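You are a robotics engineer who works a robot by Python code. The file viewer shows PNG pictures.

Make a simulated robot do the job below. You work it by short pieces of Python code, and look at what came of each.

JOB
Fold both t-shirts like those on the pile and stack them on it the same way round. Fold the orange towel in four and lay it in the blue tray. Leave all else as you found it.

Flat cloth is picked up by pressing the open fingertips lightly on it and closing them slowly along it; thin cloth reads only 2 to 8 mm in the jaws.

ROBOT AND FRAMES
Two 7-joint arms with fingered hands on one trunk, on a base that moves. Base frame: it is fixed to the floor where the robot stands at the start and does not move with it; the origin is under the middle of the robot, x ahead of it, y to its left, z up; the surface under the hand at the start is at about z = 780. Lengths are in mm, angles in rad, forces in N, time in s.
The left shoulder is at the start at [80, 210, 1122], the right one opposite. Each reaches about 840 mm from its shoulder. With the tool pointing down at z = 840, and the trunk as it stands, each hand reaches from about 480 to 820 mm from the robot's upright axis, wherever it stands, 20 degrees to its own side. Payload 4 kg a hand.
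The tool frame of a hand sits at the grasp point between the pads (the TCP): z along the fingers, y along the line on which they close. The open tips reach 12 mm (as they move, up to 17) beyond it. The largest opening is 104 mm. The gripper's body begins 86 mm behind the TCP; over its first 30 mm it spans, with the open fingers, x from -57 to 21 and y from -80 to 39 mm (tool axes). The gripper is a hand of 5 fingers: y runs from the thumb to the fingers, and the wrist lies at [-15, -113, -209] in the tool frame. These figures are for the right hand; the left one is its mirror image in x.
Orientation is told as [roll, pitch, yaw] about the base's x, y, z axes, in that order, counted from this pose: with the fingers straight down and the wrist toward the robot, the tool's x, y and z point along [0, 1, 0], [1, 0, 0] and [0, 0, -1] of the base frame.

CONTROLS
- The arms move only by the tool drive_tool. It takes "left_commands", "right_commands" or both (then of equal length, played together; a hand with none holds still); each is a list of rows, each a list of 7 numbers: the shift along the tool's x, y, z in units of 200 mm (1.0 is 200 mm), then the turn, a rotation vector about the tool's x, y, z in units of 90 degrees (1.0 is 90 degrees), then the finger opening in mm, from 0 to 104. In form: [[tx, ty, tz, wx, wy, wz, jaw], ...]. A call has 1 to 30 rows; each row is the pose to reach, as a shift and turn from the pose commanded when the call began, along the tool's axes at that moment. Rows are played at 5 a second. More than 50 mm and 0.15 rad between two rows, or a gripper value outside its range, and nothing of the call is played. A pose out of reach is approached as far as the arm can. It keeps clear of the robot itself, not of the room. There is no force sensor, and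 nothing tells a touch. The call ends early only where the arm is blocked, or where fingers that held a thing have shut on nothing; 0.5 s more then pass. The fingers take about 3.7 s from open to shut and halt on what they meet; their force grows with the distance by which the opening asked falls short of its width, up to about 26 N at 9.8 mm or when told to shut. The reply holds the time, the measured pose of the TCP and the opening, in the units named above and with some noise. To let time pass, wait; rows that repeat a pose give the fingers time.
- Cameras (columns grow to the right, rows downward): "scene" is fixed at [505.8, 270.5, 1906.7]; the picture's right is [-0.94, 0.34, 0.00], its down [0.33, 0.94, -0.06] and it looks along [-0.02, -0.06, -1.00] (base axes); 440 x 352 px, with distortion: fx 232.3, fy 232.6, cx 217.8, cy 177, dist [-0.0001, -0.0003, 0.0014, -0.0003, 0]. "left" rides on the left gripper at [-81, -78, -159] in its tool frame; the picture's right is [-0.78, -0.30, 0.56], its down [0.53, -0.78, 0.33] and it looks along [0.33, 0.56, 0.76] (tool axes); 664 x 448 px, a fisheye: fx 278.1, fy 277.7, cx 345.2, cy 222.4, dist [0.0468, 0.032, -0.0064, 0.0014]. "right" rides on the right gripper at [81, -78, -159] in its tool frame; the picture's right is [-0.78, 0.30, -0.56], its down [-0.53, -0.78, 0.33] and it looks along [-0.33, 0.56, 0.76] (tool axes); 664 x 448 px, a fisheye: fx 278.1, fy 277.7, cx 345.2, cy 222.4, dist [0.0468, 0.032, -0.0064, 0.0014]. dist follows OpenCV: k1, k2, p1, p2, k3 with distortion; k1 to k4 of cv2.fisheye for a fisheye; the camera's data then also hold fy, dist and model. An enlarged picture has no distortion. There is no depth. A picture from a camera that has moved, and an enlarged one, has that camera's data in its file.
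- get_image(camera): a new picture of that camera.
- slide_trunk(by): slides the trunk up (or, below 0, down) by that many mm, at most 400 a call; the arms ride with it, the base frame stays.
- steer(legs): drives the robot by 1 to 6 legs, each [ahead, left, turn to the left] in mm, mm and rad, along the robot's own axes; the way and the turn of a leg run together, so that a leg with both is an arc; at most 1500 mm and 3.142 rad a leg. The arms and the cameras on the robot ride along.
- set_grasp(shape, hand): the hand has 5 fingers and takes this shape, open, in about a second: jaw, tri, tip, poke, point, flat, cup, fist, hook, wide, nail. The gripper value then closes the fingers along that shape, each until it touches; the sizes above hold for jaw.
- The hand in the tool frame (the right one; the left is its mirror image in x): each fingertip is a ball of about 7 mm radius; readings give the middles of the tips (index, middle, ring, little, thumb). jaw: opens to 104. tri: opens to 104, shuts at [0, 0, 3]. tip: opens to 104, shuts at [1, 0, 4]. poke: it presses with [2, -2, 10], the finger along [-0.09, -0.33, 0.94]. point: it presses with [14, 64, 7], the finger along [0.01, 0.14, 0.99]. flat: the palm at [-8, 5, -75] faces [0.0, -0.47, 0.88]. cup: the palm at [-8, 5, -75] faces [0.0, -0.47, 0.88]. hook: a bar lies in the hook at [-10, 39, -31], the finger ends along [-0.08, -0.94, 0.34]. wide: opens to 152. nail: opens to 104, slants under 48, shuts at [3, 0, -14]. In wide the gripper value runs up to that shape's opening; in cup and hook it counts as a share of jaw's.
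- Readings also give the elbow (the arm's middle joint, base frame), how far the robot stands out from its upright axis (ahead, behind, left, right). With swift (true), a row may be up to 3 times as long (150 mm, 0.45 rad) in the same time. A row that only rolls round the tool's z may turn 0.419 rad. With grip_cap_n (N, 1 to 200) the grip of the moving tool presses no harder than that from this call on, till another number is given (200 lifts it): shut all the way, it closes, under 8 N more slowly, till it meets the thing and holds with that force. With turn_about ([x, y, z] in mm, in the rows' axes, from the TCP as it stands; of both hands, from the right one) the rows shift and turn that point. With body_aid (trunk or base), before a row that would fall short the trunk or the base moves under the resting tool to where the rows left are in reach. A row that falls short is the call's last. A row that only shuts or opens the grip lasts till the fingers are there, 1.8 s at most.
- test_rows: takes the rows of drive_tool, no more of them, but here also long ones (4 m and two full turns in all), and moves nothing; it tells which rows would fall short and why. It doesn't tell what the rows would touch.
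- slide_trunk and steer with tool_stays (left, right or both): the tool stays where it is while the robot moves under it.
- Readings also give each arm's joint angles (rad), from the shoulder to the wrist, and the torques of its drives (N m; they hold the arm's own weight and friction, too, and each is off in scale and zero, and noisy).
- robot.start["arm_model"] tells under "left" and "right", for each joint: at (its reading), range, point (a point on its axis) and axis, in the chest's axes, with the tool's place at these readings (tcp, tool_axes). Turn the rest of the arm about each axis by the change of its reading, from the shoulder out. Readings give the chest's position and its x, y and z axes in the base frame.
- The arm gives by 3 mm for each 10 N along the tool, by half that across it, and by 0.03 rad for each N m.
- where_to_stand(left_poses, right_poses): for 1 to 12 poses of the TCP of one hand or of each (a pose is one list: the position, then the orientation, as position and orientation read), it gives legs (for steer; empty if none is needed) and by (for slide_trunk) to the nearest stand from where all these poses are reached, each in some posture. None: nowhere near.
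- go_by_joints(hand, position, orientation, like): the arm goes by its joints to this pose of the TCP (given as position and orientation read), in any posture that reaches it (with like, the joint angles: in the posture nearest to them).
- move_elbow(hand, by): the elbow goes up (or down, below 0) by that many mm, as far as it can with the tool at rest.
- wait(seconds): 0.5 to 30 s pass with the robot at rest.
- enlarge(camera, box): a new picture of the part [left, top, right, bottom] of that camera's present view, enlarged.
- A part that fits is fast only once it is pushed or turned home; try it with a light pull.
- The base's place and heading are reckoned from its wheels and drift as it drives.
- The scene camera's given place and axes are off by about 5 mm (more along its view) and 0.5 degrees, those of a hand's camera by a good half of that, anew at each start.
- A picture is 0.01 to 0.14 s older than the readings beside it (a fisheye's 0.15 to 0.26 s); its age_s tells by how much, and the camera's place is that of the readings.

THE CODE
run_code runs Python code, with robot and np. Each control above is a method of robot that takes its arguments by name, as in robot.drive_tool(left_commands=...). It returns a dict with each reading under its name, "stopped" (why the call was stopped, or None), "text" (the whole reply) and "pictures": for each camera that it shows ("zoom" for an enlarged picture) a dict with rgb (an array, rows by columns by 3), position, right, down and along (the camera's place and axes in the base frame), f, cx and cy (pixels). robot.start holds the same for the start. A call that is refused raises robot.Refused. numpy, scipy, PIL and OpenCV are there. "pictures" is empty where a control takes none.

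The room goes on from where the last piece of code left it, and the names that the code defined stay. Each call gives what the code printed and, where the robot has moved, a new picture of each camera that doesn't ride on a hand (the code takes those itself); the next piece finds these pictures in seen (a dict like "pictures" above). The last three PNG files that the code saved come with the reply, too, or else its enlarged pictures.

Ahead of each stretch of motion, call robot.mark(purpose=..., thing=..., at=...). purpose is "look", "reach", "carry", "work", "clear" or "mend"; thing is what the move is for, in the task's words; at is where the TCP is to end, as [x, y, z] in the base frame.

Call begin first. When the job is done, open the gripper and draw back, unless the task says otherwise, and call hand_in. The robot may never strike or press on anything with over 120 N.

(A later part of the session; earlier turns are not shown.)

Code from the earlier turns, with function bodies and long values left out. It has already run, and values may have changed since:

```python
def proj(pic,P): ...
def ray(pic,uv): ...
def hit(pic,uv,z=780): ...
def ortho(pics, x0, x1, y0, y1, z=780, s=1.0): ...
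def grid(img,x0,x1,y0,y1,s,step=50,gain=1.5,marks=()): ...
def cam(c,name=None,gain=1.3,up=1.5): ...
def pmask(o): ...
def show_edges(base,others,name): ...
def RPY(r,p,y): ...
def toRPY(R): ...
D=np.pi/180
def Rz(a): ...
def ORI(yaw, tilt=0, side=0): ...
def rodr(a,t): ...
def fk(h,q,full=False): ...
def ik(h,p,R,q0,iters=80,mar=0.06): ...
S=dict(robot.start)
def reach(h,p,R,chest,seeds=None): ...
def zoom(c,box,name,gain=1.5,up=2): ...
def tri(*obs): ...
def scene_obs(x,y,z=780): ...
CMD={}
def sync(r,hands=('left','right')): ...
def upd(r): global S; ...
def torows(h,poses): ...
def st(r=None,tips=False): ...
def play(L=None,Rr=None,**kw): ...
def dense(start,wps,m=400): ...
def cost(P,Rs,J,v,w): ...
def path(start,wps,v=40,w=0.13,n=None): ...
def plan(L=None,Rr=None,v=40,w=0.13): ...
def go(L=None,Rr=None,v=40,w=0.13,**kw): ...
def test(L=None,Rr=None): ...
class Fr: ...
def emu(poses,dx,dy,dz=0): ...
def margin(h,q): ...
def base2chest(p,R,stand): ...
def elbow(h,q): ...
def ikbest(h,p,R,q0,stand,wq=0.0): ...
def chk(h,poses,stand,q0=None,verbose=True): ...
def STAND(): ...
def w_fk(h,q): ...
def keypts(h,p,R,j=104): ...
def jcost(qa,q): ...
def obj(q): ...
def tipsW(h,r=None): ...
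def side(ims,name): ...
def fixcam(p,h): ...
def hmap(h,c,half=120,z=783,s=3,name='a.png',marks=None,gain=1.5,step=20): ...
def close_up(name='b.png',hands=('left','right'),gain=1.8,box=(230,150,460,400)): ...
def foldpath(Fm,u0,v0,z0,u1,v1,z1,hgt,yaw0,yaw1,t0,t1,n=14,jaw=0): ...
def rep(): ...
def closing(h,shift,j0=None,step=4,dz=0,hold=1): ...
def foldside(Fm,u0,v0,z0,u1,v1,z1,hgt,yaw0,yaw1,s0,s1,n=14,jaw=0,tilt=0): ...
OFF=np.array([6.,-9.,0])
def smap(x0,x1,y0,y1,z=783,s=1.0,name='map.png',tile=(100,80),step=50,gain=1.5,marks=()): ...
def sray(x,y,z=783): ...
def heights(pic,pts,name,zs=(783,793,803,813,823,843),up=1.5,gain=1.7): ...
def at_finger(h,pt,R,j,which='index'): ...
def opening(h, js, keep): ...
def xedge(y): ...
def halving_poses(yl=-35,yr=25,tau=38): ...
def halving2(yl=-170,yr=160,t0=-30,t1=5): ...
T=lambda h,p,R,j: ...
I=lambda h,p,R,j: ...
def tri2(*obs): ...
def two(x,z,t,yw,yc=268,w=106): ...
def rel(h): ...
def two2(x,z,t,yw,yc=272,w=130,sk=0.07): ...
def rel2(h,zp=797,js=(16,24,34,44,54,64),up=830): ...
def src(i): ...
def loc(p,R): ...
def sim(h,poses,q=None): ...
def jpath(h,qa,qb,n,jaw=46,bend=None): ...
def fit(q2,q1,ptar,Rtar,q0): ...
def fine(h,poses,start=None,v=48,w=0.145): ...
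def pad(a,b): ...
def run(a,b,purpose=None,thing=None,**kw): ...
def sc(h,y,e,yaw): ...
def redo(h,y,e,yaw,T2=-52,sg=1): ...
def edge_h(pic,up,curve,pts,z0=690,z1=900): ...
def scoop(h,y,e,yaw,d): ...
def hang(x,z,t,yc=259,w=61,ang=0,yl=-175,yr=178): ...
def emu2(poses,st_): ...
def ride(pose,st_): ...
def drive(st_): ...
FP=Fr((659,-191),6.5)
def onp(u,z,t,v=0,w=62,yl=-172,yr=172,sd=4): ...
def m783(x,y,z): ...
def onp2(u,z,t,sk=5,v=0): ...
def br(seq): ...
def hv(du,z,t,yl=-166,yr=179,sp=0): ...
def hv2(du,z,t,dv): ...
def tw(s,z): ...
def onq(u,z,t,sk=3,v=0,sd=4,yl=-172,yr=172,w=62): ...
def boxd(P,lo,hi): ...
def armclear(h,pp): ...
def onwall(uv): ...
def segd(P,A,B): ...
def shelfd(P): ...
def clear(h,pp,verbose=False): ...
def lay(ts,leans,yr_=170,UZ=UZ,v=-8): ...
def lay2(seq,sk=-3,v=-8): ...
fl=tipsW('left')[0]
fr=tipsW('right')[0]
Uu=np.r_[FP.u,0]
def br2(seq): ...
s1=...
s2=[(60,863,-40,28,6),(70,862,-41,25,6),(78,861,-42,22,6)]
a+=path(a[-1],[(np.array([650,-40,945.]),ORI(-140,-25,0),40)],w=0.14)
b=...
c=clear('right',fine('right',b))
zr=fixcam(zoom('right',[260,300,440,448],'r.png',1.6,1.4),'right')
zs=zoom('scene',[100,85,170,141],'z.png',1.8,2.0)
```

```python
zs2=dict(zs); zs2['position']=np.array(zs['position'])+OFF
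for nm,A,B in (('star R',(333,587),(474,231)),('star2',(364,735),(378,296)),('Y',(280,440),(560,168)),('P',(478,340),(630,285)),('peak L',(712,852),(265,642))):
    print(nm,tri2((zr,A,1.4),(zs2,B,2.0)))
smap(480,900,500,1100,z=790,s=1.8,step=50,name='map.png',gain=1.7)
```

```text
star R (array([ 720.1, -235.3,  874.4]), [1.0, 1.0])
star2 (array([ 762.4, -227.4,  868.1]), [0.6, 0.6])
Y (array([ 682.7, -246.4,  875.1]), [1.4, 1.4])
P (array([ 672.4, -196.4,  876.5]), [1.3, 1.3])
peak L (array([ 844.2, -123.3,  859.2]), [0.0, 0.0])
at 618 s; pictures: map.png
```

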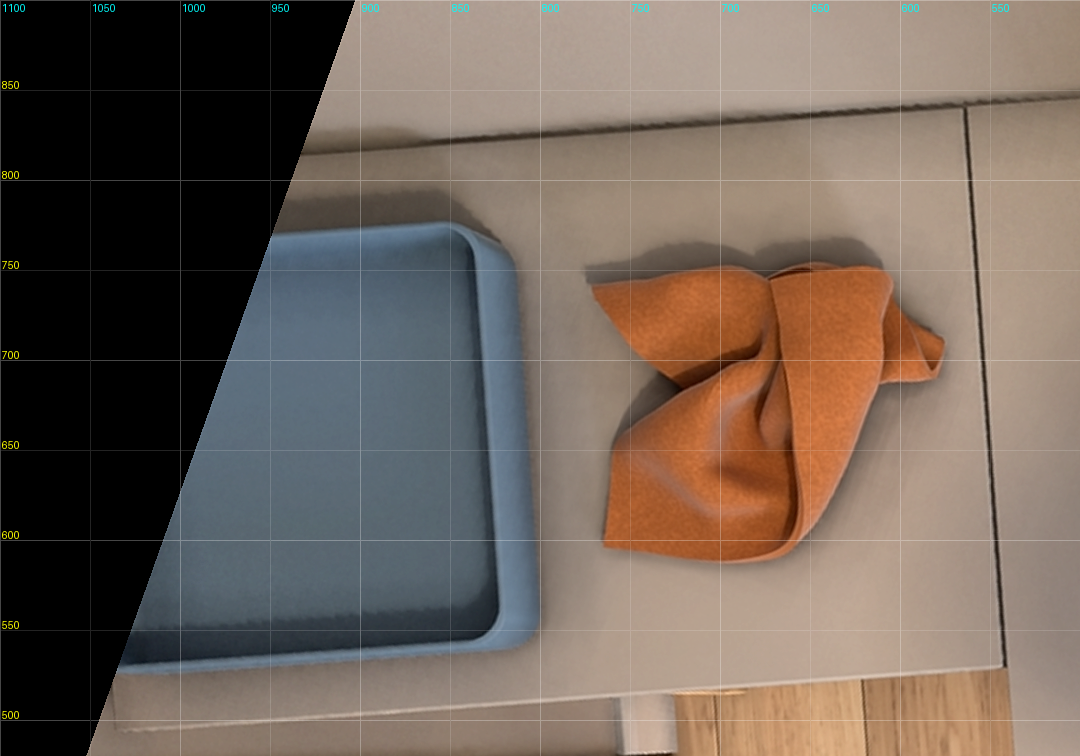

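```python
smap(570,780,560,800,z=790,s=4,step=20,name='map.png',gain=1.8,tile=(48,40))
zoom('scene',[220,130,440,352],'z.png',1.9,2.2)
print(S['stands out'],S['trunk travel left (down, up)'])
zoom('right',[560,190,640,300],'r.png',1.5,1.2)
```

```text
[450.0, 270.0, 370.0, 530.0] [-543.0, 297.0]
at 618 s; pictures: map.png, z.png, r.png
```

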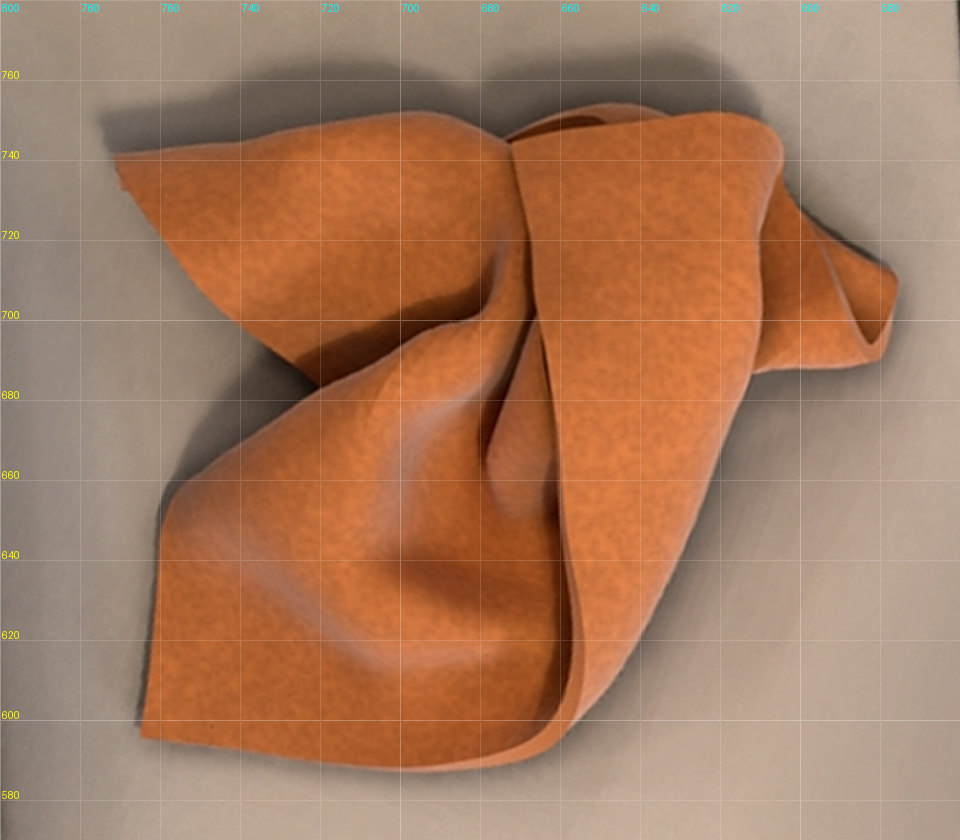

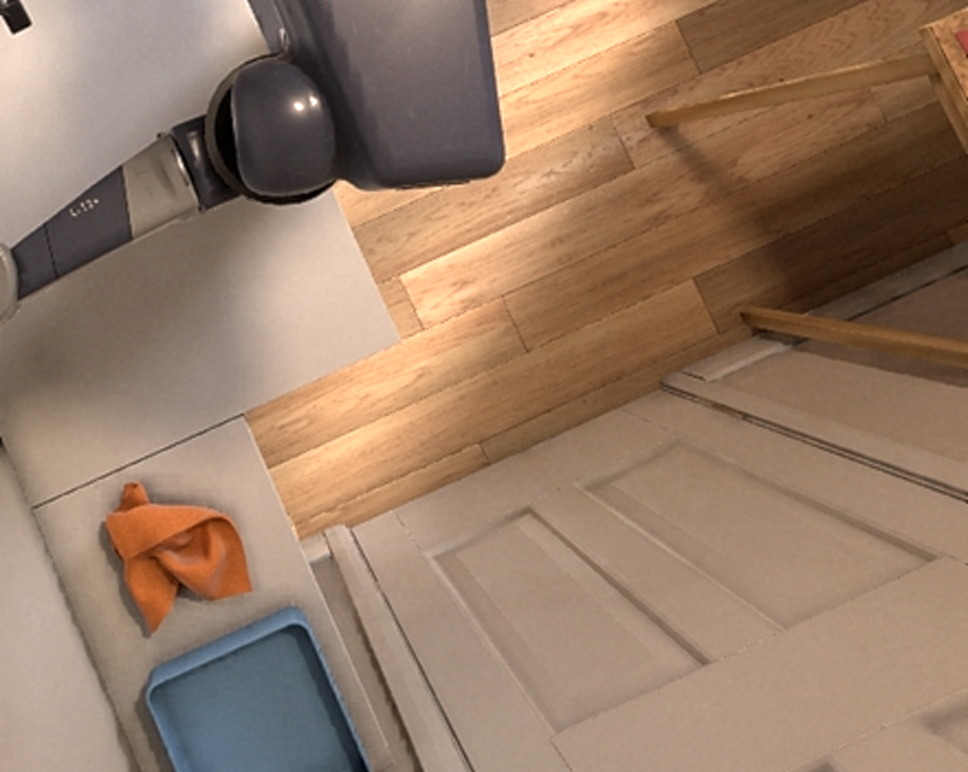

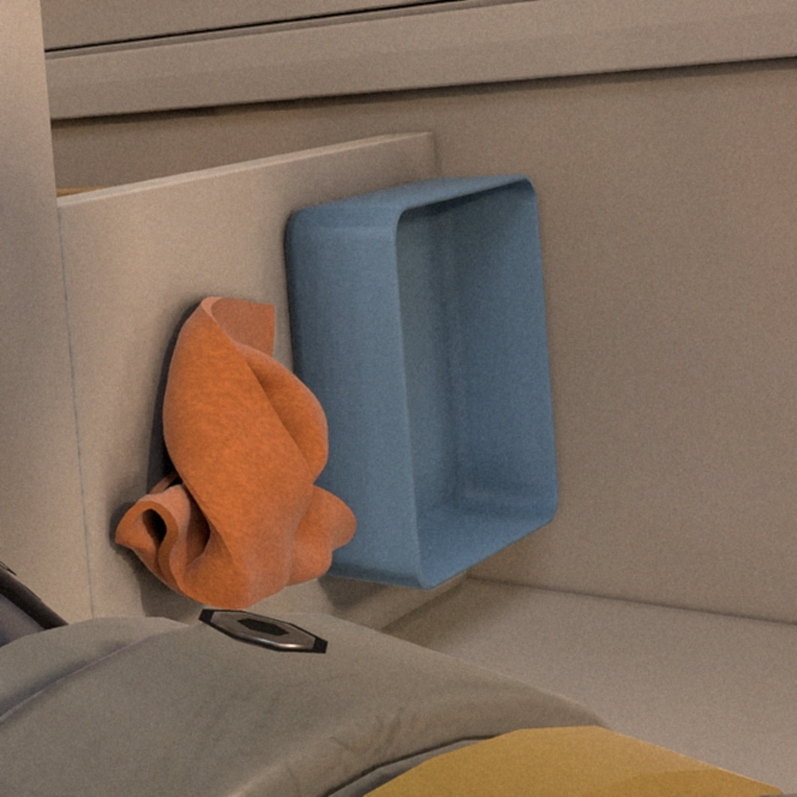

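```python
zr=fixcam(robot.enlarge(camera='right',box=[560,190,640,300])['pictures']['zoom'],'right')
zs=zoom('scene',[190,256,310,352],'z.png',1.9,2.2)
for nm,uv in (('near front rim',(397,222)),('far front rim',(530,180)),('far back rim',(556,520)),('near back rim',(420,588)),('cornerB',(275,305))):
    o=np.array(zr['position']); d=ray(zr,(uv[0]/1.2,uv[1]/1.2)); print(nm,[(o+d*(z-o[2])/d[2]).round().tolist() for z in ((830,840,850) if 'rim' in nm else (784,790))])
PB=np.array([615,738,792.]); PA=np.array([731,738,792.])
for st_ in ((70,400,0.55),(80,380,0.55),(60,440,0.55),(70,400,0.65),(70,400,0.45),(100,350,0.6)):
    L=[(PB+[0,0,120],ORI(-50,0),46),(PB,ORI(-50,0),46)]; Rr_=[(PA+[0,0,120],ORI(62,0),46),(PA,ORI(62,0),46)]
    a=path(ride(CMD['left'],st_),L); b=path(ride(CMD['right'],st_),Rr_)
    ra=sim('left',emu2(a,st_)); rb=sim('right',emu2(b,st_)); print(st_,ra[-1][1],ra[-1][0].round(2),rb[-1][1],rb[-1][0].round(2),np.hypot(st_[0]-330,st_[1]-475).round())
```

```text
near front rim [[549.0, 793.0, 830.0], [548.0, 756.0, 840.0], [547.0, 719.0, 850.0]]
far front rim [[530.0, 999.0, 830.0], [529.0, 956.0, 840.0], [529.0, 912.0, 850.0]]
far back rim [[750.0, 1018.0, 830.0], [743.0, 974.0, 840.0], [735.0, 929.0, 850.0]]
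near back rim [[761.0, 802.0, 830.0], [753.0, 765.0, 840.0], [745.0, 728.0, 850.0]]
cornerB [[597.0, 781.0, 784.0], [596.0, 762.0, 790.0]]
(70, 400, 0.55) True [-0.01  1.26 -1.46  0.28  2.04 -1.09 -1.37] True [-0.09  1.29 -1.56  0.11  1.83 -0.69 -0.5 ] 271.0
(80, 380, 0.55) True [ 0.04  1.26 -1.46  0.3   2.04 -1.11 -1.39] False [-0.16  1.29 -1.56  0.05  1.84 -0.68 -0.49] 267.0
(60, 440, 0.55) True [-0.05  1.26 -1.47  0.35  2.01 -1.03 -1.27] True [ 0.12  1.29 -1.64  0.39  1.75 -0.67 -0.38] 272.0
(70, 400, 0.65) False [-0.24  1.29 -1.42  0.05  2.07 -1.13 -1.47] True [ 0.2   1.29 -1.68  0.45  1.7  -0.64 -0.25] 271.0
(70, 400, 0.45) True [ 0.23  1.25 -1.51  0.54  1.99 -1.03 -1.25] False [-0.23  1.29 -1.56  0.05  1.86 -0.67 -0.53] 271.0
(100, 350, 0.6) True [-0.01  1.27 -1.45  0.2   2.06 -1.17 -1.49] True [-0.14  1.29 -1.59  0.09  1.79 -0.67 -0.37] 262.0
at 618 s; pictures: z.png
```

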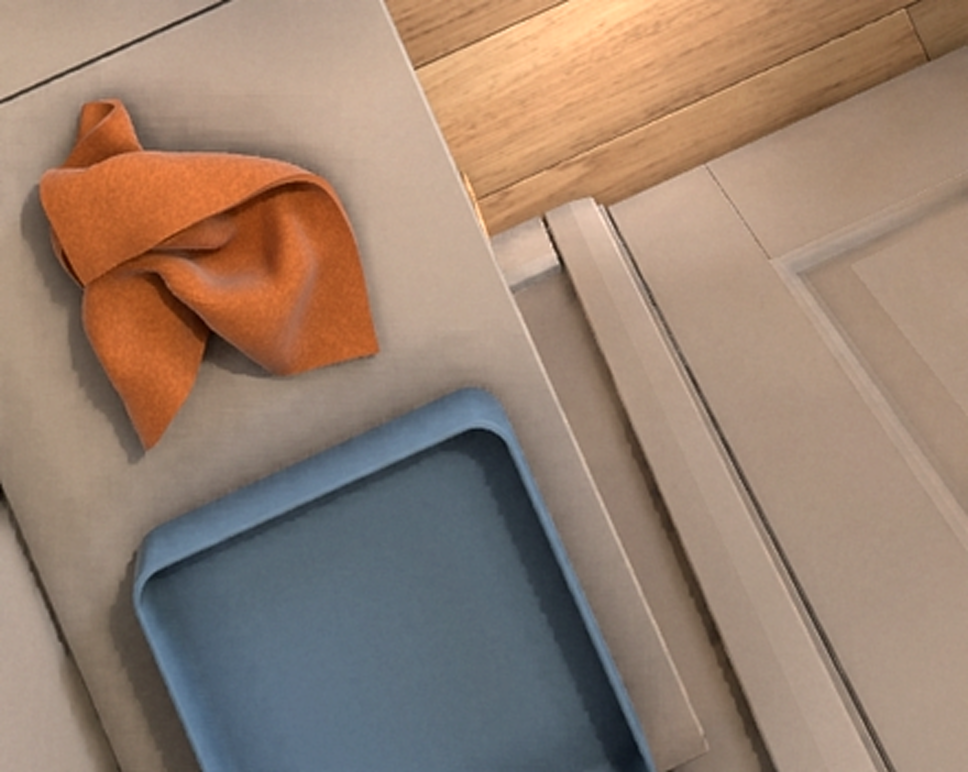

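```python
ims=[]
for c in ('scene','left','right'):
    p=robot.start['pictures'][c]
    o=ortho([p],-400,400,-400,400,190,0.8); ims.append(grid(o,-400,400,-400,400,0.8,100,2.0,()))
side(ims,'a.png'); print(robot.start['stands out'])
```

```text
[610.0, 270.0, 550.0, 300.0]
at 618 s; pictures: a.png
```

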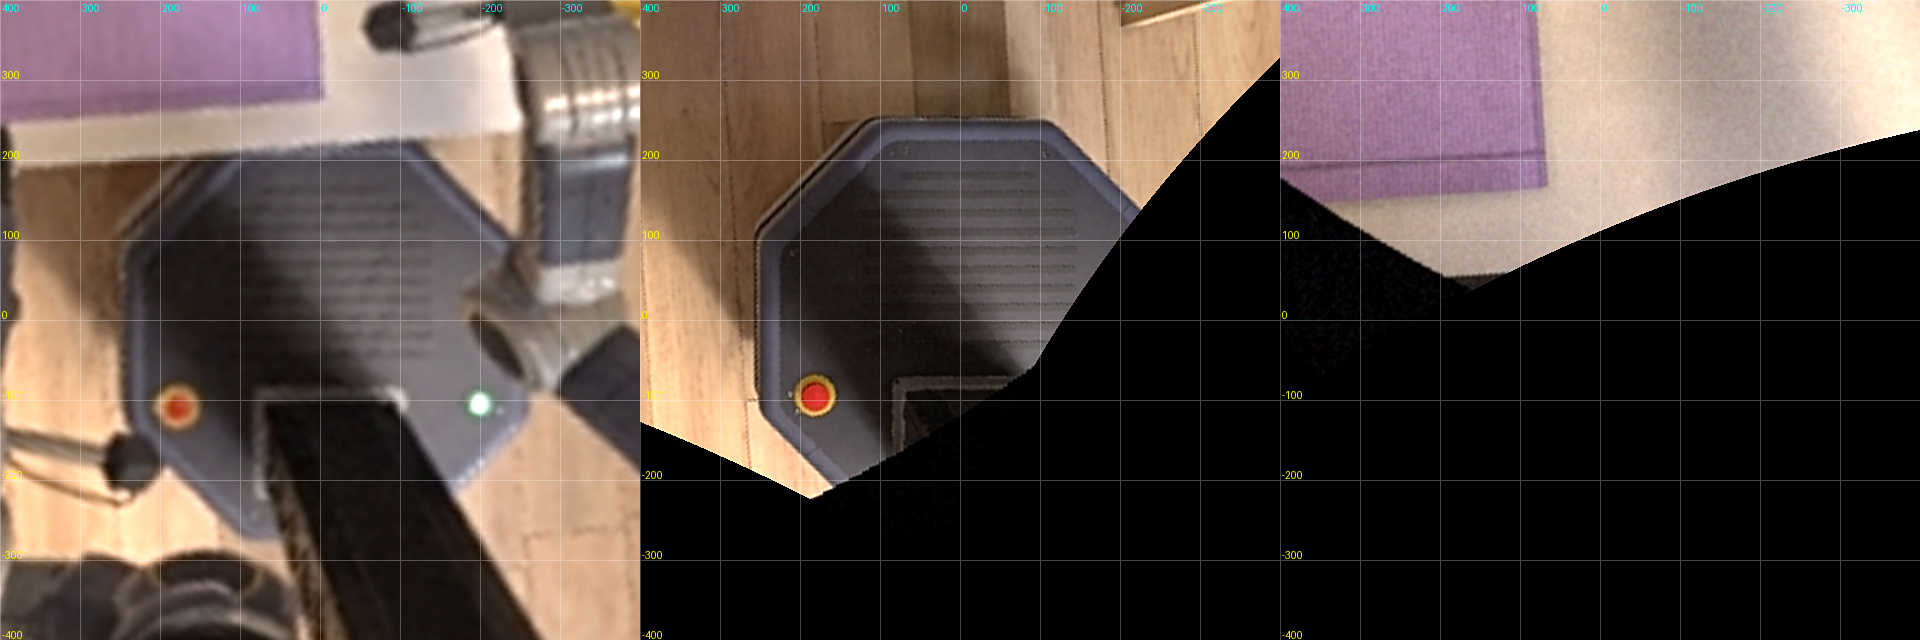

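```python
zs=zoom('scene',[220,130,440,352],'z.png',1.9,2.2); zs2=dict(zs); zs2['position']=np.array(zs['position'])+OFF
for uv in ((352,527),(662,385),(745,312),(655,120)): print('floor',hit(zs2,(uv[0]/2.2,uv[1]/2.2),0).round())
pr=fixcam(cam('right','r.png',1.6),'right'); o=np.array(pr['position'])
for nm,uv in (('handle',(975,243)),('handle2',(968,210))):
    d=ray(pr,(uv[0]/1.5,uv[1]/1.5)); print(nm,[(o+d*(y-o[1])/d[1]).round().tolist() for y in (990,1040)])
for st_ in ((25,480,0.5),(25,500,0.48),(25,470,0.53)):
    L=[(PB+[-40,-20,130],ORI(-55,0),46),(PB,ORI(-45,0),46)]; Rr_=[(PA+[-40,-40,130],ORI(62,0),46),(PA,ORI(58,0),46)]
    a=path(ride(CMD['left'],st_),L); b=path(ride(CMD['right'],st_),Rr_)
    ra=sim('left',emu2(a,st_)); rb=sim('right',emu2(b,st_)); print(st_,ra[-1][1],ra[-1][0].round(2),rb[-1][1],rb[-1][0].round(2))
    print('  elb',[ride((w_fk('left',q)[2][3],np.eye(3),0),st_)[0].round().tolist() for q,ok in ra[::4]], ride(CMD['left'],st_)[0].round(), ride(CMD['right'],st_)[0].round())
```

```text
floor [ 391. 1065.    0.]
floor [-399. 1005.    0.]
floor [-643.  914.   -0.]
floor [-612.  424.    0.]
handle [[353.0, 990.0, 959.0], [346.0, 1040.0, 953.0]]
handle2 [[269.0, 990.0, 953.0], [259.0, 1040.0, 946.0]]
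(25, 480, 0.5) True [-0.11  1.26 -1.48  0.32  1.98 -0.94 -1.12] True [ 0.05  1.28 -1.52  0.19  1.79 -0.71 -0.54]
  elb [[199.0, 923.0, 1199.0], [225.0, 898.0, 1159.0], [244.0, 864.0, 1111.0]] [356. 673. 945.] [426. 465. 950.]
(25, 500, 0.48) True [-0.07  1.26 -1.51  0.43  1.95 -0.89 -1.03] True [ 0.11  1.28 -1.55  0.29  1.77 -0.7  -0.51]
  elb [[208.0, 939.0, 1199.0], [232.0, 916.0, 1160.0], [247.0, 886.0, 1111.0]] [360. 686. 945.] [426. 477. 950.]
(25, 470, 0.53) True [-0.2   1.27 -1.44  0.17  2.02 -0.98 -1.22] True [ 0.08  1.28 -1.53  0.22  1.78 -0.7  -0.51]
  elb [[186.0, 917.0, 1199.0], [219.0, 886.0, 1159.0], [242.0, 845.0, 1111.0]] [350. 673. 945.] [426. 467. 950.]
at 618 s; pictures: z.png, r.png
```

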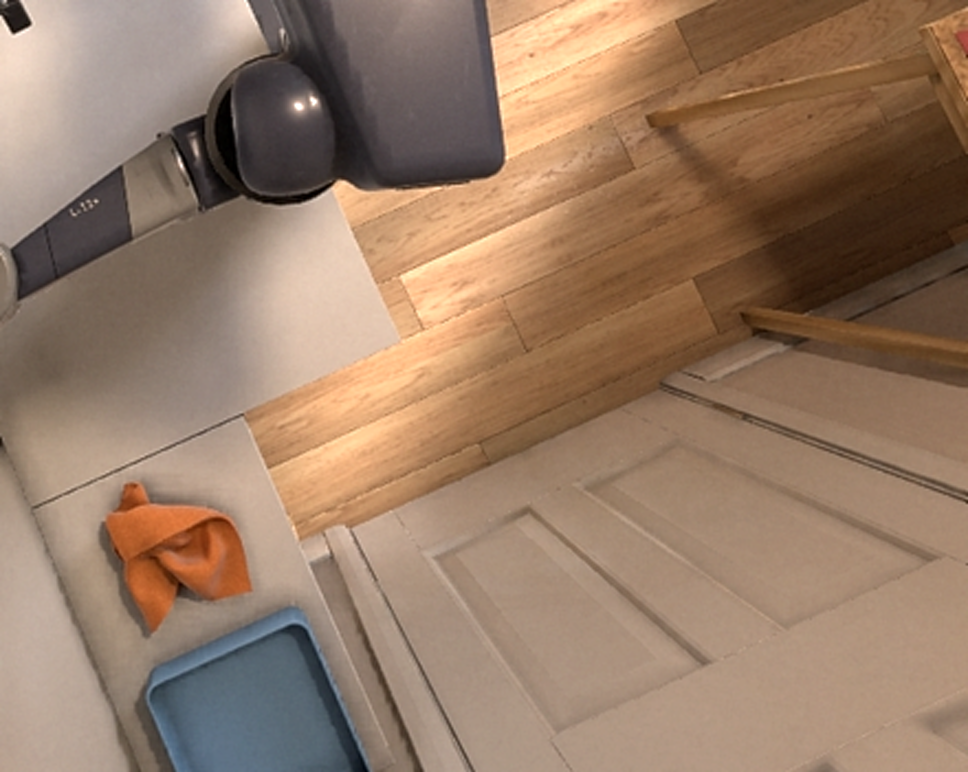

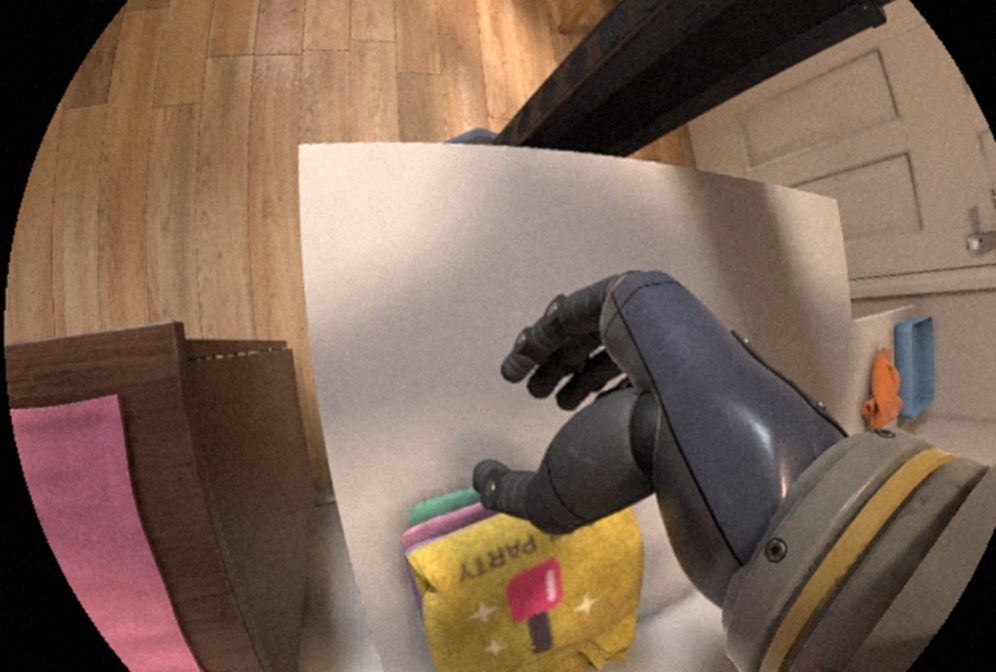

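```python
def drive2(sts):
    bx,by,hd=S['robot x, y, heading']; legs=[]
    for st_ in sts:
        th=st_[2]-hd; d=Rz(-hd-th/2)[:2,:2]@np.array([st_[0]-bx,st_[1]-by])/(np.sinc(th/2/np.pi)); legs.append([float(d[0]),float(d[1]),float(th)]); bx,by,hd=st_
    r=robot.steer(legs=legs); upd(r); J={h:CMD[h][2] for h in CMD}; sync(r)
    for h in J: CMD[h][2]=J[h]
    print('base',r['robot x, y, heading'],r['stopped']); return r
robot.mark(purpose='reach',thing='orange towel',at=[615,738,792])
r=drive2([(35,250,0.25),(22,500,0.48)]); st()
cam('left','l.png',1.6); cam('right','r.png',1.6); smap(250,900,350,1000,z=790,s=1.3)
```

```text
base [22.7, 495.4, 0.473] None
left [358.2 674.4 946.7] rpy [  0.   25.1 -99.1] grip 39.8 err [0. 0. 0.] q [ 0.29  1.7  -1.63  1.67  1.85 -1.35 -0.84] elb [ 203.  936. 1209.]
right [421.8 464.3 950.5] rpy [   0.    22.  -173.9] grip 39.8 err [0. 0. 0.] q [ 0.96  1.63 -1.52  2.    1.9  -1.63 -1.72] elb [ 445.  184. 1184.]
t 621.8 base [22.7, 495.4, 0.473] chest [28.3, 491.6, 1168.2] stopped None
at 622 s; pictures: scene, l.png, r.png, map.png
```

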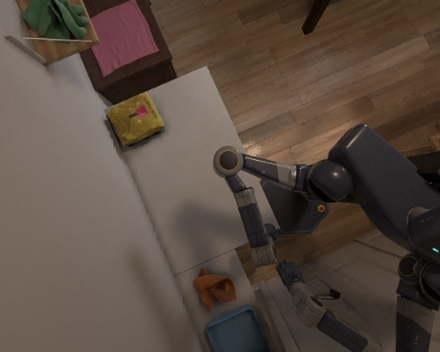

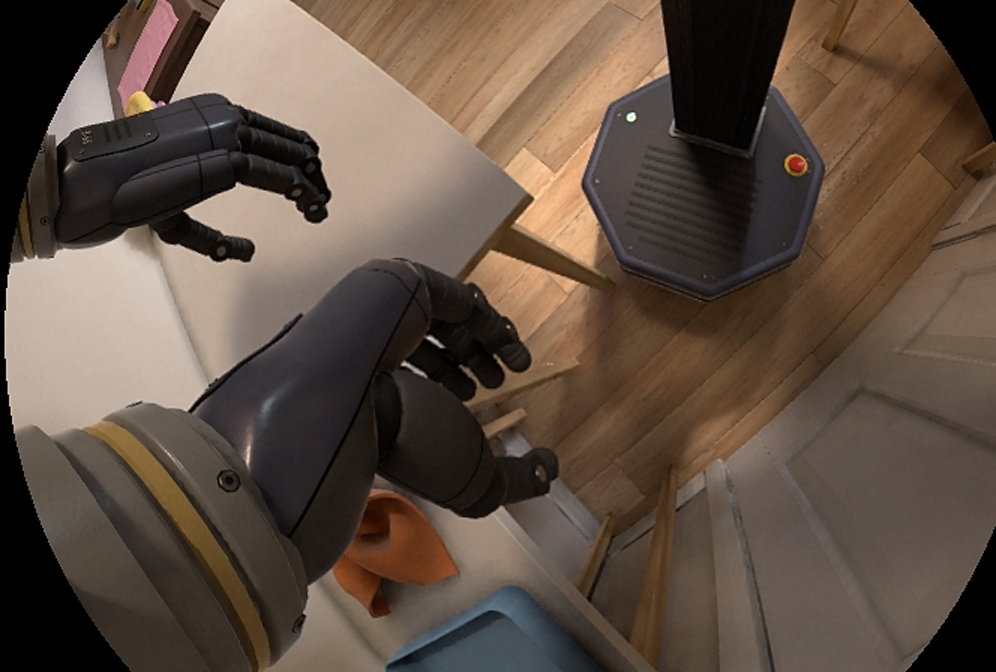

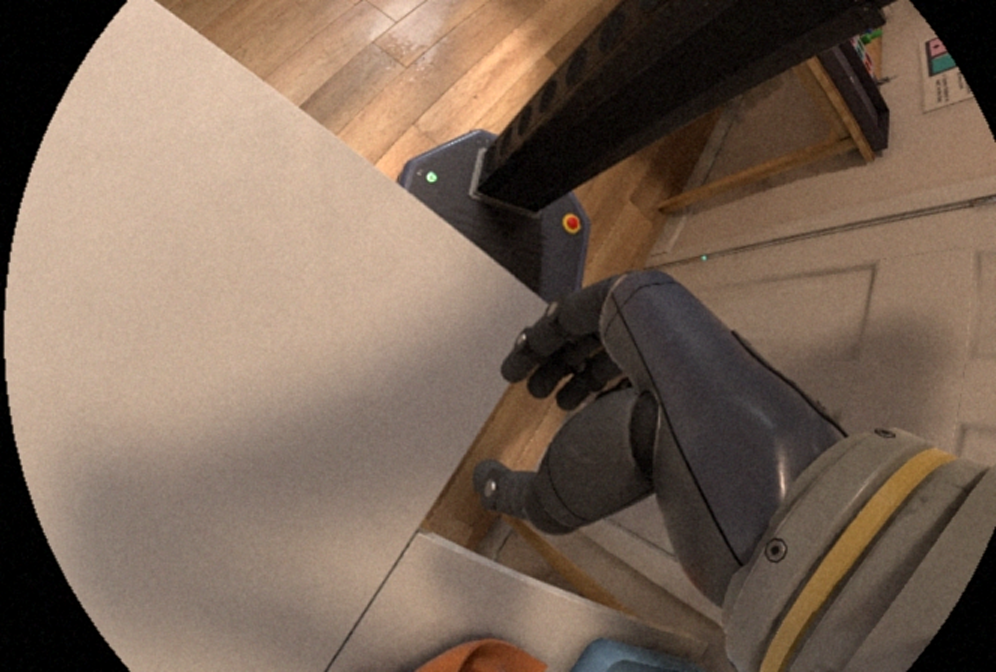

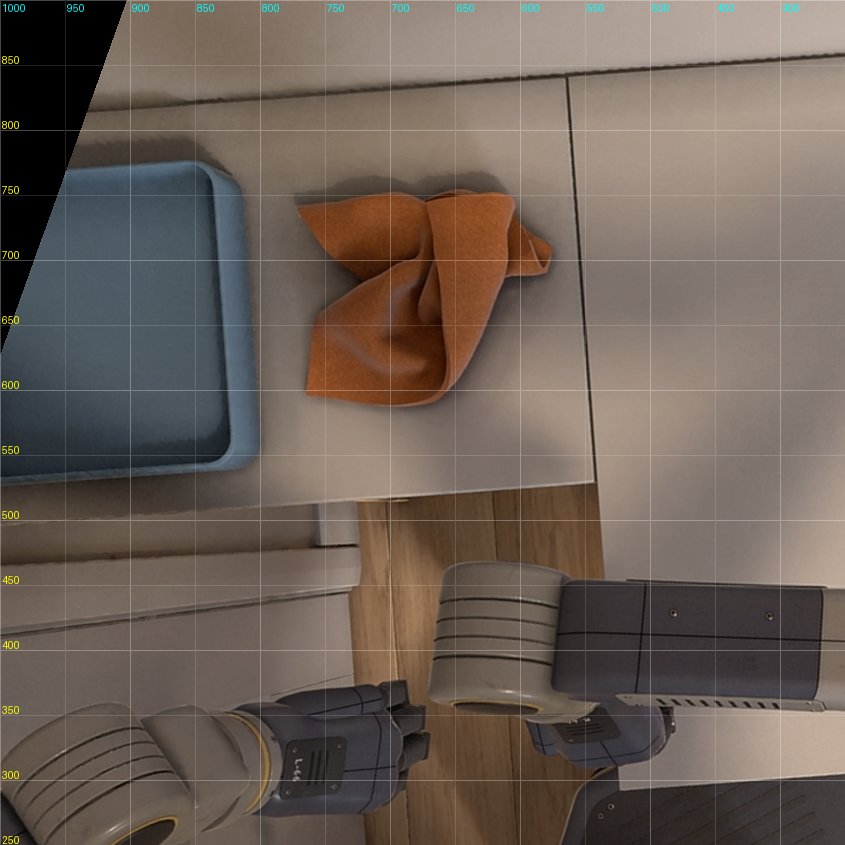

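```python
YB,YA=-48,58
a=path(CMD['left'],[(np.array([520,735,915.]),ORI(-65,-8),44),(PB+[-16,4,68],ORI(YB,0),46)],w=0.14,v=40)
b=path(CMD['right'],[(np.array([560,560,935.]),ORI(125,-10),44),(np.array([670,670,905.]),ORI(78,-2),46),(PA+[-8,-10,78],ORI(YA,0),46)],w=0.14,v=40)
a=path(CMD['left'],[(np.array([520,735,915.]),ORI(-65,-8),44),(PB+[-16,4,68],ORI(YB,0),46)],n=len(b))
print(test(a+[(PB,ORI(YB,0),46)],b+[(PA,ORI(YA,0),46)]).split('\n')[0], max(w_fk('left',q)[2][3][1] for q,ok in sim('left',a)))
if run(a,b,'reach','orange towel corners'):
    rep(); side([hmap('left',(625,730),half=80,z=787,s=3.5,name=None),hmap('right',(720,735),half=80,z=795,s=3.5,name=None)],'a.png'); close_up('b.png',gain=2.4,box=(200,150,480,430))
```

```text
every row is in reach 940.7759489937032
17 rows
l z 859.6 err [-0.9  3.  -0.4] g 45.0 tipz [855.9 855.7 859.7 871.4 856.7] tq [0.16, 15.71, 4.0, 0.79, 0.44, 0.62, 0.06]
r z 869.8 err [-0.7  2.3 -0.2] g 45.0 tipz [865.2 865.4 869.5 881.9 866.2] tq [0.8, 18.04, 3.8, -0.07, 0.09, 0.9, 0.12]
at 626 s; pictures: scene, a.png, b.png
```

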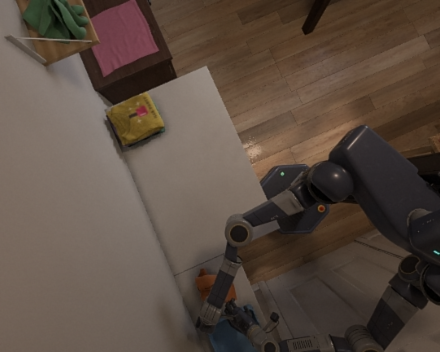

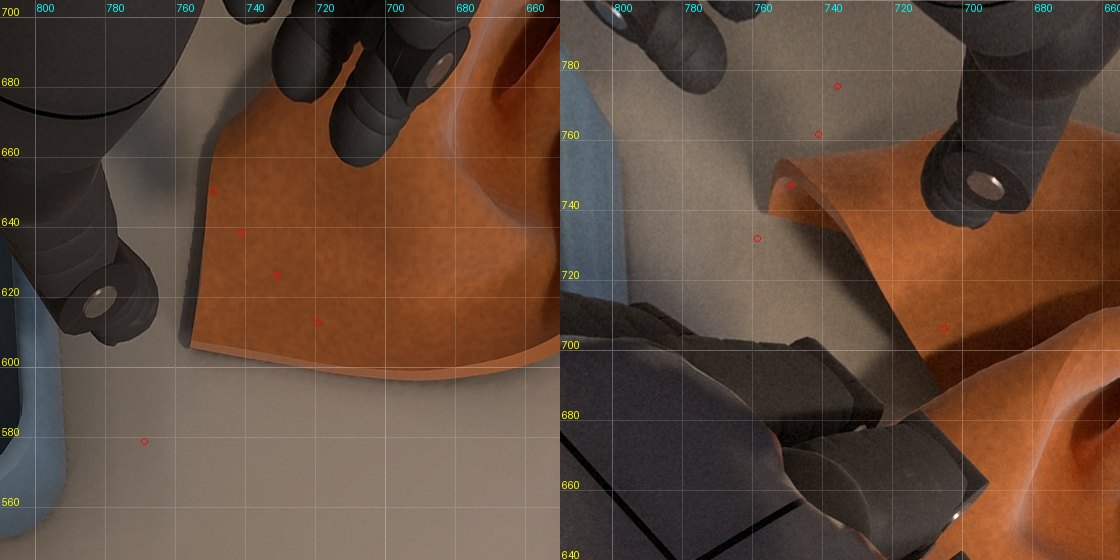

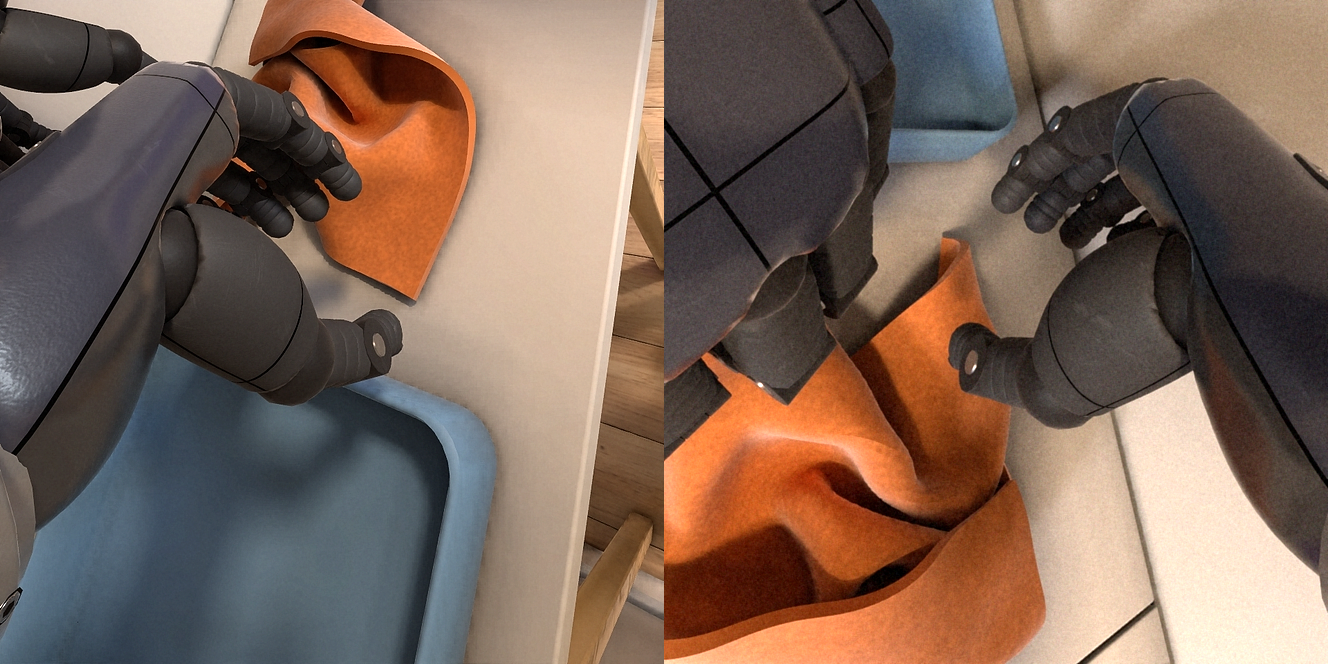

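```python
PB=np.array([631,726,793.]); PA=np.array([739,735,794.5])
for YB,YA in ((-48,58),(-48,66),(-48,72),(-40,64),(-55,64)):
    a=path(CMD['left'],[(PB+[-3,1,30],ORI(YB,0),46),(PB,ORI(YB,0),46)],v=20); b=path(CMD['right'],[(PA+[-1,-1,36],ORI(YA,0),46),(PA,ORI(YA,0),46)],n=len(a))
    dl=np.array([np.cos(YA*D),np.sin(YA*D),0])
    a2=a+[(PB,ORI(YB,0),0)]; b2=b+[(PA+dl*8,ORI(YA,0),0)]
    print(YB,YA,test(a2,b2).split('\n')[0][:170],sim('left',a2)[-1][0][3].round(2),sim('right',b2)[-1][0][3].round(2))
```

```text
-48 58 right hand would fall short: row 6 (row 6: joint 4 at its end (1 is at the shoulder); short by 8.0 mm and 0.0 rad; the last pose is in reach with the trunk moved by -50.0 0.14 0.05
-48 66 right hand would fall short: row 4, 5, 6 (row 4: joint 4 at its end (1 is at the shoulder); short by 16.0 mm and 0.0 rad; the last pose is in reach with the trunk moved b 0.14 0.05
-48 72 right hand would fall short: row 3, 4, 5, 6 (row 3: joint 4 at its end (1 is at the shoulder); short by 5.0 mm and 0.017 rad; no clear posture reaches the last pose from  0.14 0.05
-40 64 right hand would fall short: row 4, 5, 6 (row 4: joint 4 at its end (1 is at the shoulder); short by 6.0 mm and 0.0 rad; the last pose is in reach with the trunk moved by 0.37 0.05
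-55 64 left hand would fall short: row 4, 5, 6 (row 4: joint 4 at its end (1 is at the shoulder); short by 9.0 mm and 0.0 rad; the last pose is in reach with the trunk moved by  0.05 0.05
at 626 s; pictures: scene
```

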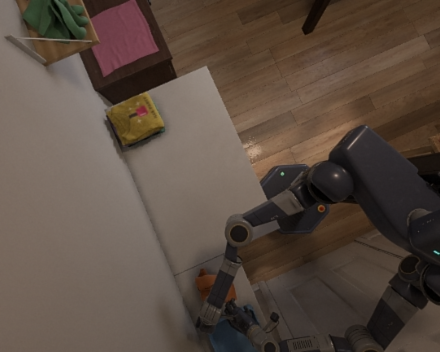

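```python
robot.mark(purpose='reach',thing='orange towel corners',at=PB.tolist())
r=robot.slide_trunk(by=-80,tool_stays='both'); upd(r); J={h:CMD[h][2] for h in CMD}; sync(r)
for h in J: CMD[h][2]=J[h]
st()
for YB,YA in ((-48,58),(-48,64),(-48,70),(-44,54)):
    a=path(CMD['left'],[(PB+[-3,1,30],ORI(YB,0),46),(PB,ORI(YB,0),46)],v=20); b=path(CMD['right'],[(PA+[-1,-1,36],ORI(YA,0),46),(PA,ORI(YA,0),46)],n=len(a))
    dl=np.array([np.cos(YA*D),np.sin(YA*D),0])
    a2=a+[(PB,ORI(YB,0),0)]; b2=b+[(PA+dl*8,ORI(YA,0),0)]
    print(YB,YA,test(a2,b2).split('\n')[0][:170],sim('left',a2)[-1][0][3].round(2),sim('right',b2)[-1][0][3].round(2))
```

```text
left [598.5 744.9 859.9] rpy [ -0.1  -0.3 -48. ] grip 45.0 err [0. 0. 0.] q [ 0.13  1.52 -1.53  0.76  1.96 -1.08 -0.8 ] elb [ 236.  904. 1072.]
right [723.1 730.7 871.2] rpy [-0.3  0.2 58. ] grip 45.0 err [0. 0. 0.] q [ 0.26  1.59 -1.65  0.64  1.76 -0.91 -0.21] elb [ 488.  388. 1094.]
t 627.6 base [22.7, 495.3, 0.473] chest [28.4, 495.8, 1086.2] stopped None
-48 58 every row is in reach 0.43 0.29
-48 64 every row is in reach 0.43 0.16
-48 70 right hand would fall short: row 6 (row 6: joint 4 at its end (1 is at the shoulder); short by 5.0 mm and 0.0 rad; the last pose is in reach with the trunk moved by -50.0 0.43 0.05
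-44 54 every row is in reach 0.51 0.35
at 628 s; pictures: scene
```

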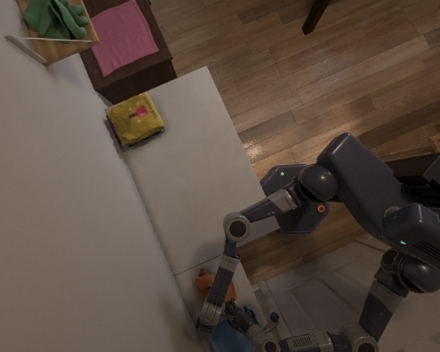

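```python
YB,YA=-48,60; PB=np.array([631,726,792.]); PA=np.array([739,735,793.5])
a=path(CMD['left'],[(PB+[-3,1,30],ORI(YB,0),46),(PB+[0,0,6],ORI(YB,0),46)],v=20)+[(PB,ORI(YB,0),46)]; b=path(CMD['right'],[(PA+[-1,-1,36],ORI(YA,0),46),(PA+[0,0,7],ORI(YA,0),46)],n=len(a)-1)+[(PA,ORI(YA,0),46)]
if run(a,b,'reach','orange towel corners',grip_cap_n=8):
    rep(); close_up('a.png',gain=2.4,box=(220,170,460,410))
    dl=np.array([np.cos(YA*D),np.sin(YA*D),0]); db=np.array([np.cos(YB*D),np.sin(YB*D),0])
    if run(closing('left',-db*6),closing('right',dl*4),None,grip_cap_n=10):
        rep(); close_up('b.png',gain=2.4,box=(220,170,460,410))
```

```text
5 rows
l z 794.3 err [ 0.5 -0.6  2.3] g 45.5 tipz [790.5 790.4 794.5 806.3 791.5] tq [-0.56, 13.75, 2.06, -0.22, 0.09, 0.13, -0.04]
r z 795.4 err [0.  0.8 1.9] g 45.2 tipz [791.  791.1 795.1 807.5 792.3] tq [0.9, 14.07, 1.67, 0.18, -0.07, 0.27, 0.02]
13 rows
l z 793.8 err [ 1.1 -0.9  1.8] g 12.0 tipz [790.5 790.3 794.1 806.3 793.2] tq [0.21, 14.62, 1.87, 0.19, -0.03, 0.14, 0.0]
r z 794.2 err [-0.1  0.1  0.7] g 12.2 tipz [790.4 790.5 794.1 805.9 793.7] tq [0.81, 15.53, 2.05, 0.4, 0.06, 0.58, 0.06]
at 633 s; pictures: scene, a.png, b.png
```

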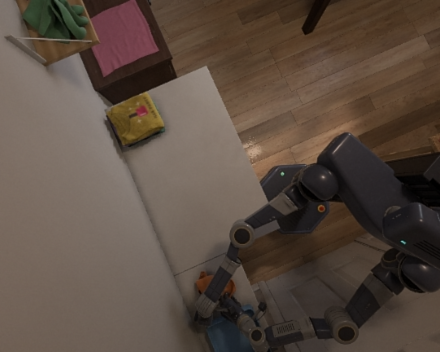

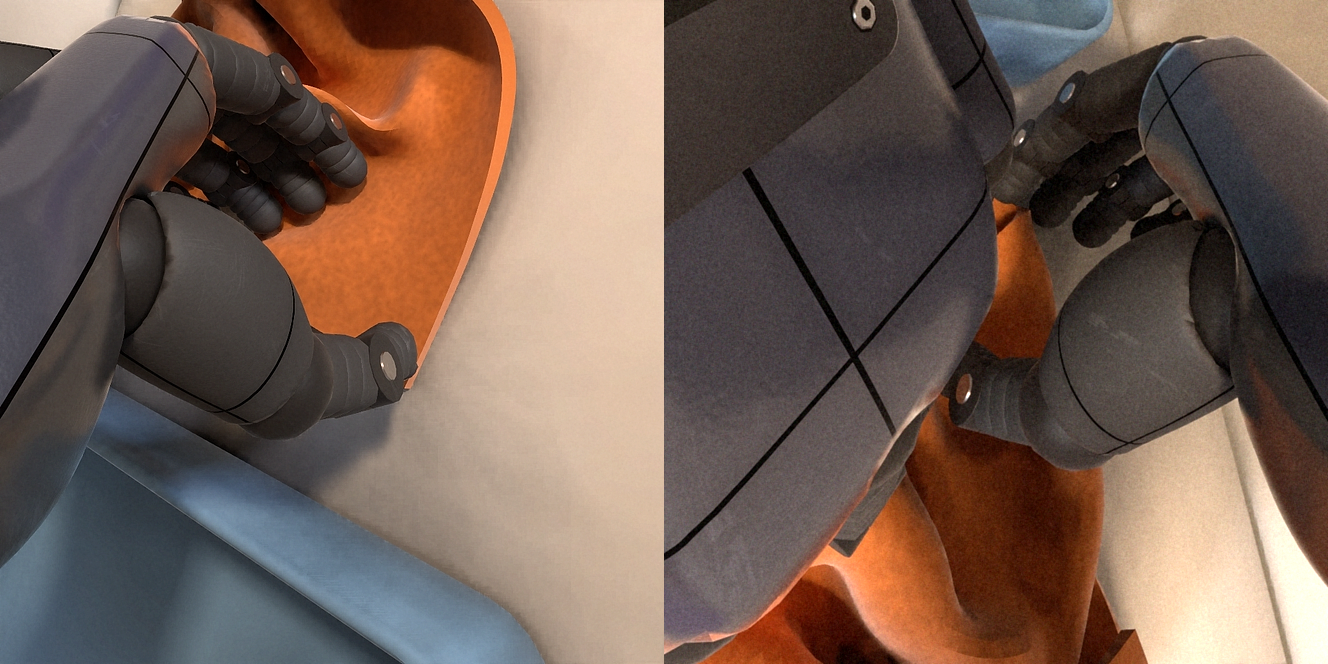

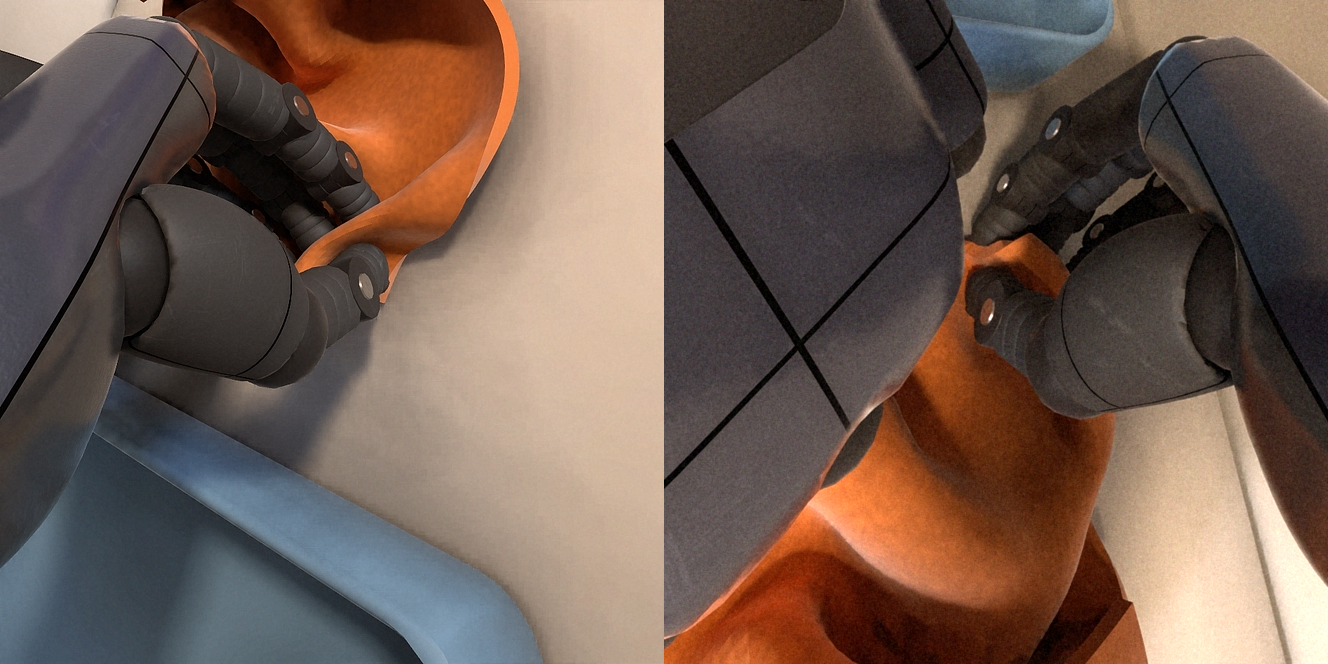

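```python
pL=CMD['left'][0].copy(); pR=CMD['right'][0].copy(); print(pL,pR)
a,b=plan([(pL+[-4,-4,30],ORI(-48,2),0),(np.array([590,700,900.]),ORI(-46,8),0),(np.array([545,665,1020.]),ORI(-44,18),0)],[(pR+[-2,-4,30],ORI(60,-2),0),(np.array([738,700,900.]),ORI(62,-4),0),(np.array([728,655,1020.]),ORI(64,-8),0)],v=28)
print(max(w_fk('left',q)[2][3][1] for q,ok in sim('left',a)))
if run(a,b,'carry','orange towel'):
    r=robot.slide_trunk(by=80); upd(r); J={h:CMD[h][2] for h in CMD}; sync(r)
    for h in J: CMD[h][2]=J[h]
    st(); cam('left','l.png',1.6); cam('right','r.png',1.6); zoom('scene',[150,224,310,352],'z.png',1.8,2)
```

```text
[626.98521636 730.45886895 792.        ] [741.         738.46410162 793.5       ]
953.6408253331153
10 rows
left [ 545.9  664.6 1099.2] rpy [ -0.1 -18.1 -43.8] grip 9.1 err [0. 0. 0.] q [ 0.39  1.71 -1.4   1.35  1.95 -0.84 -0.33] elb [ 181.  955. 1207.]
right [ 727.   655.6 1098.8] rpy [ 0.4  7.9 64. ] grip 12.0 err [0. 0. 0.] q [ 0.26  1.84 -1.54  0.41  1.89 -1.38 -0.48] elb [ 478.  384. 1248.]
t 636.9 base [22.7, 495.3, 0.473] chest [28.7, 495.9, 1167.8] stopped None
at 638 s; pictures: scene, l.png, r.png, z.png
```

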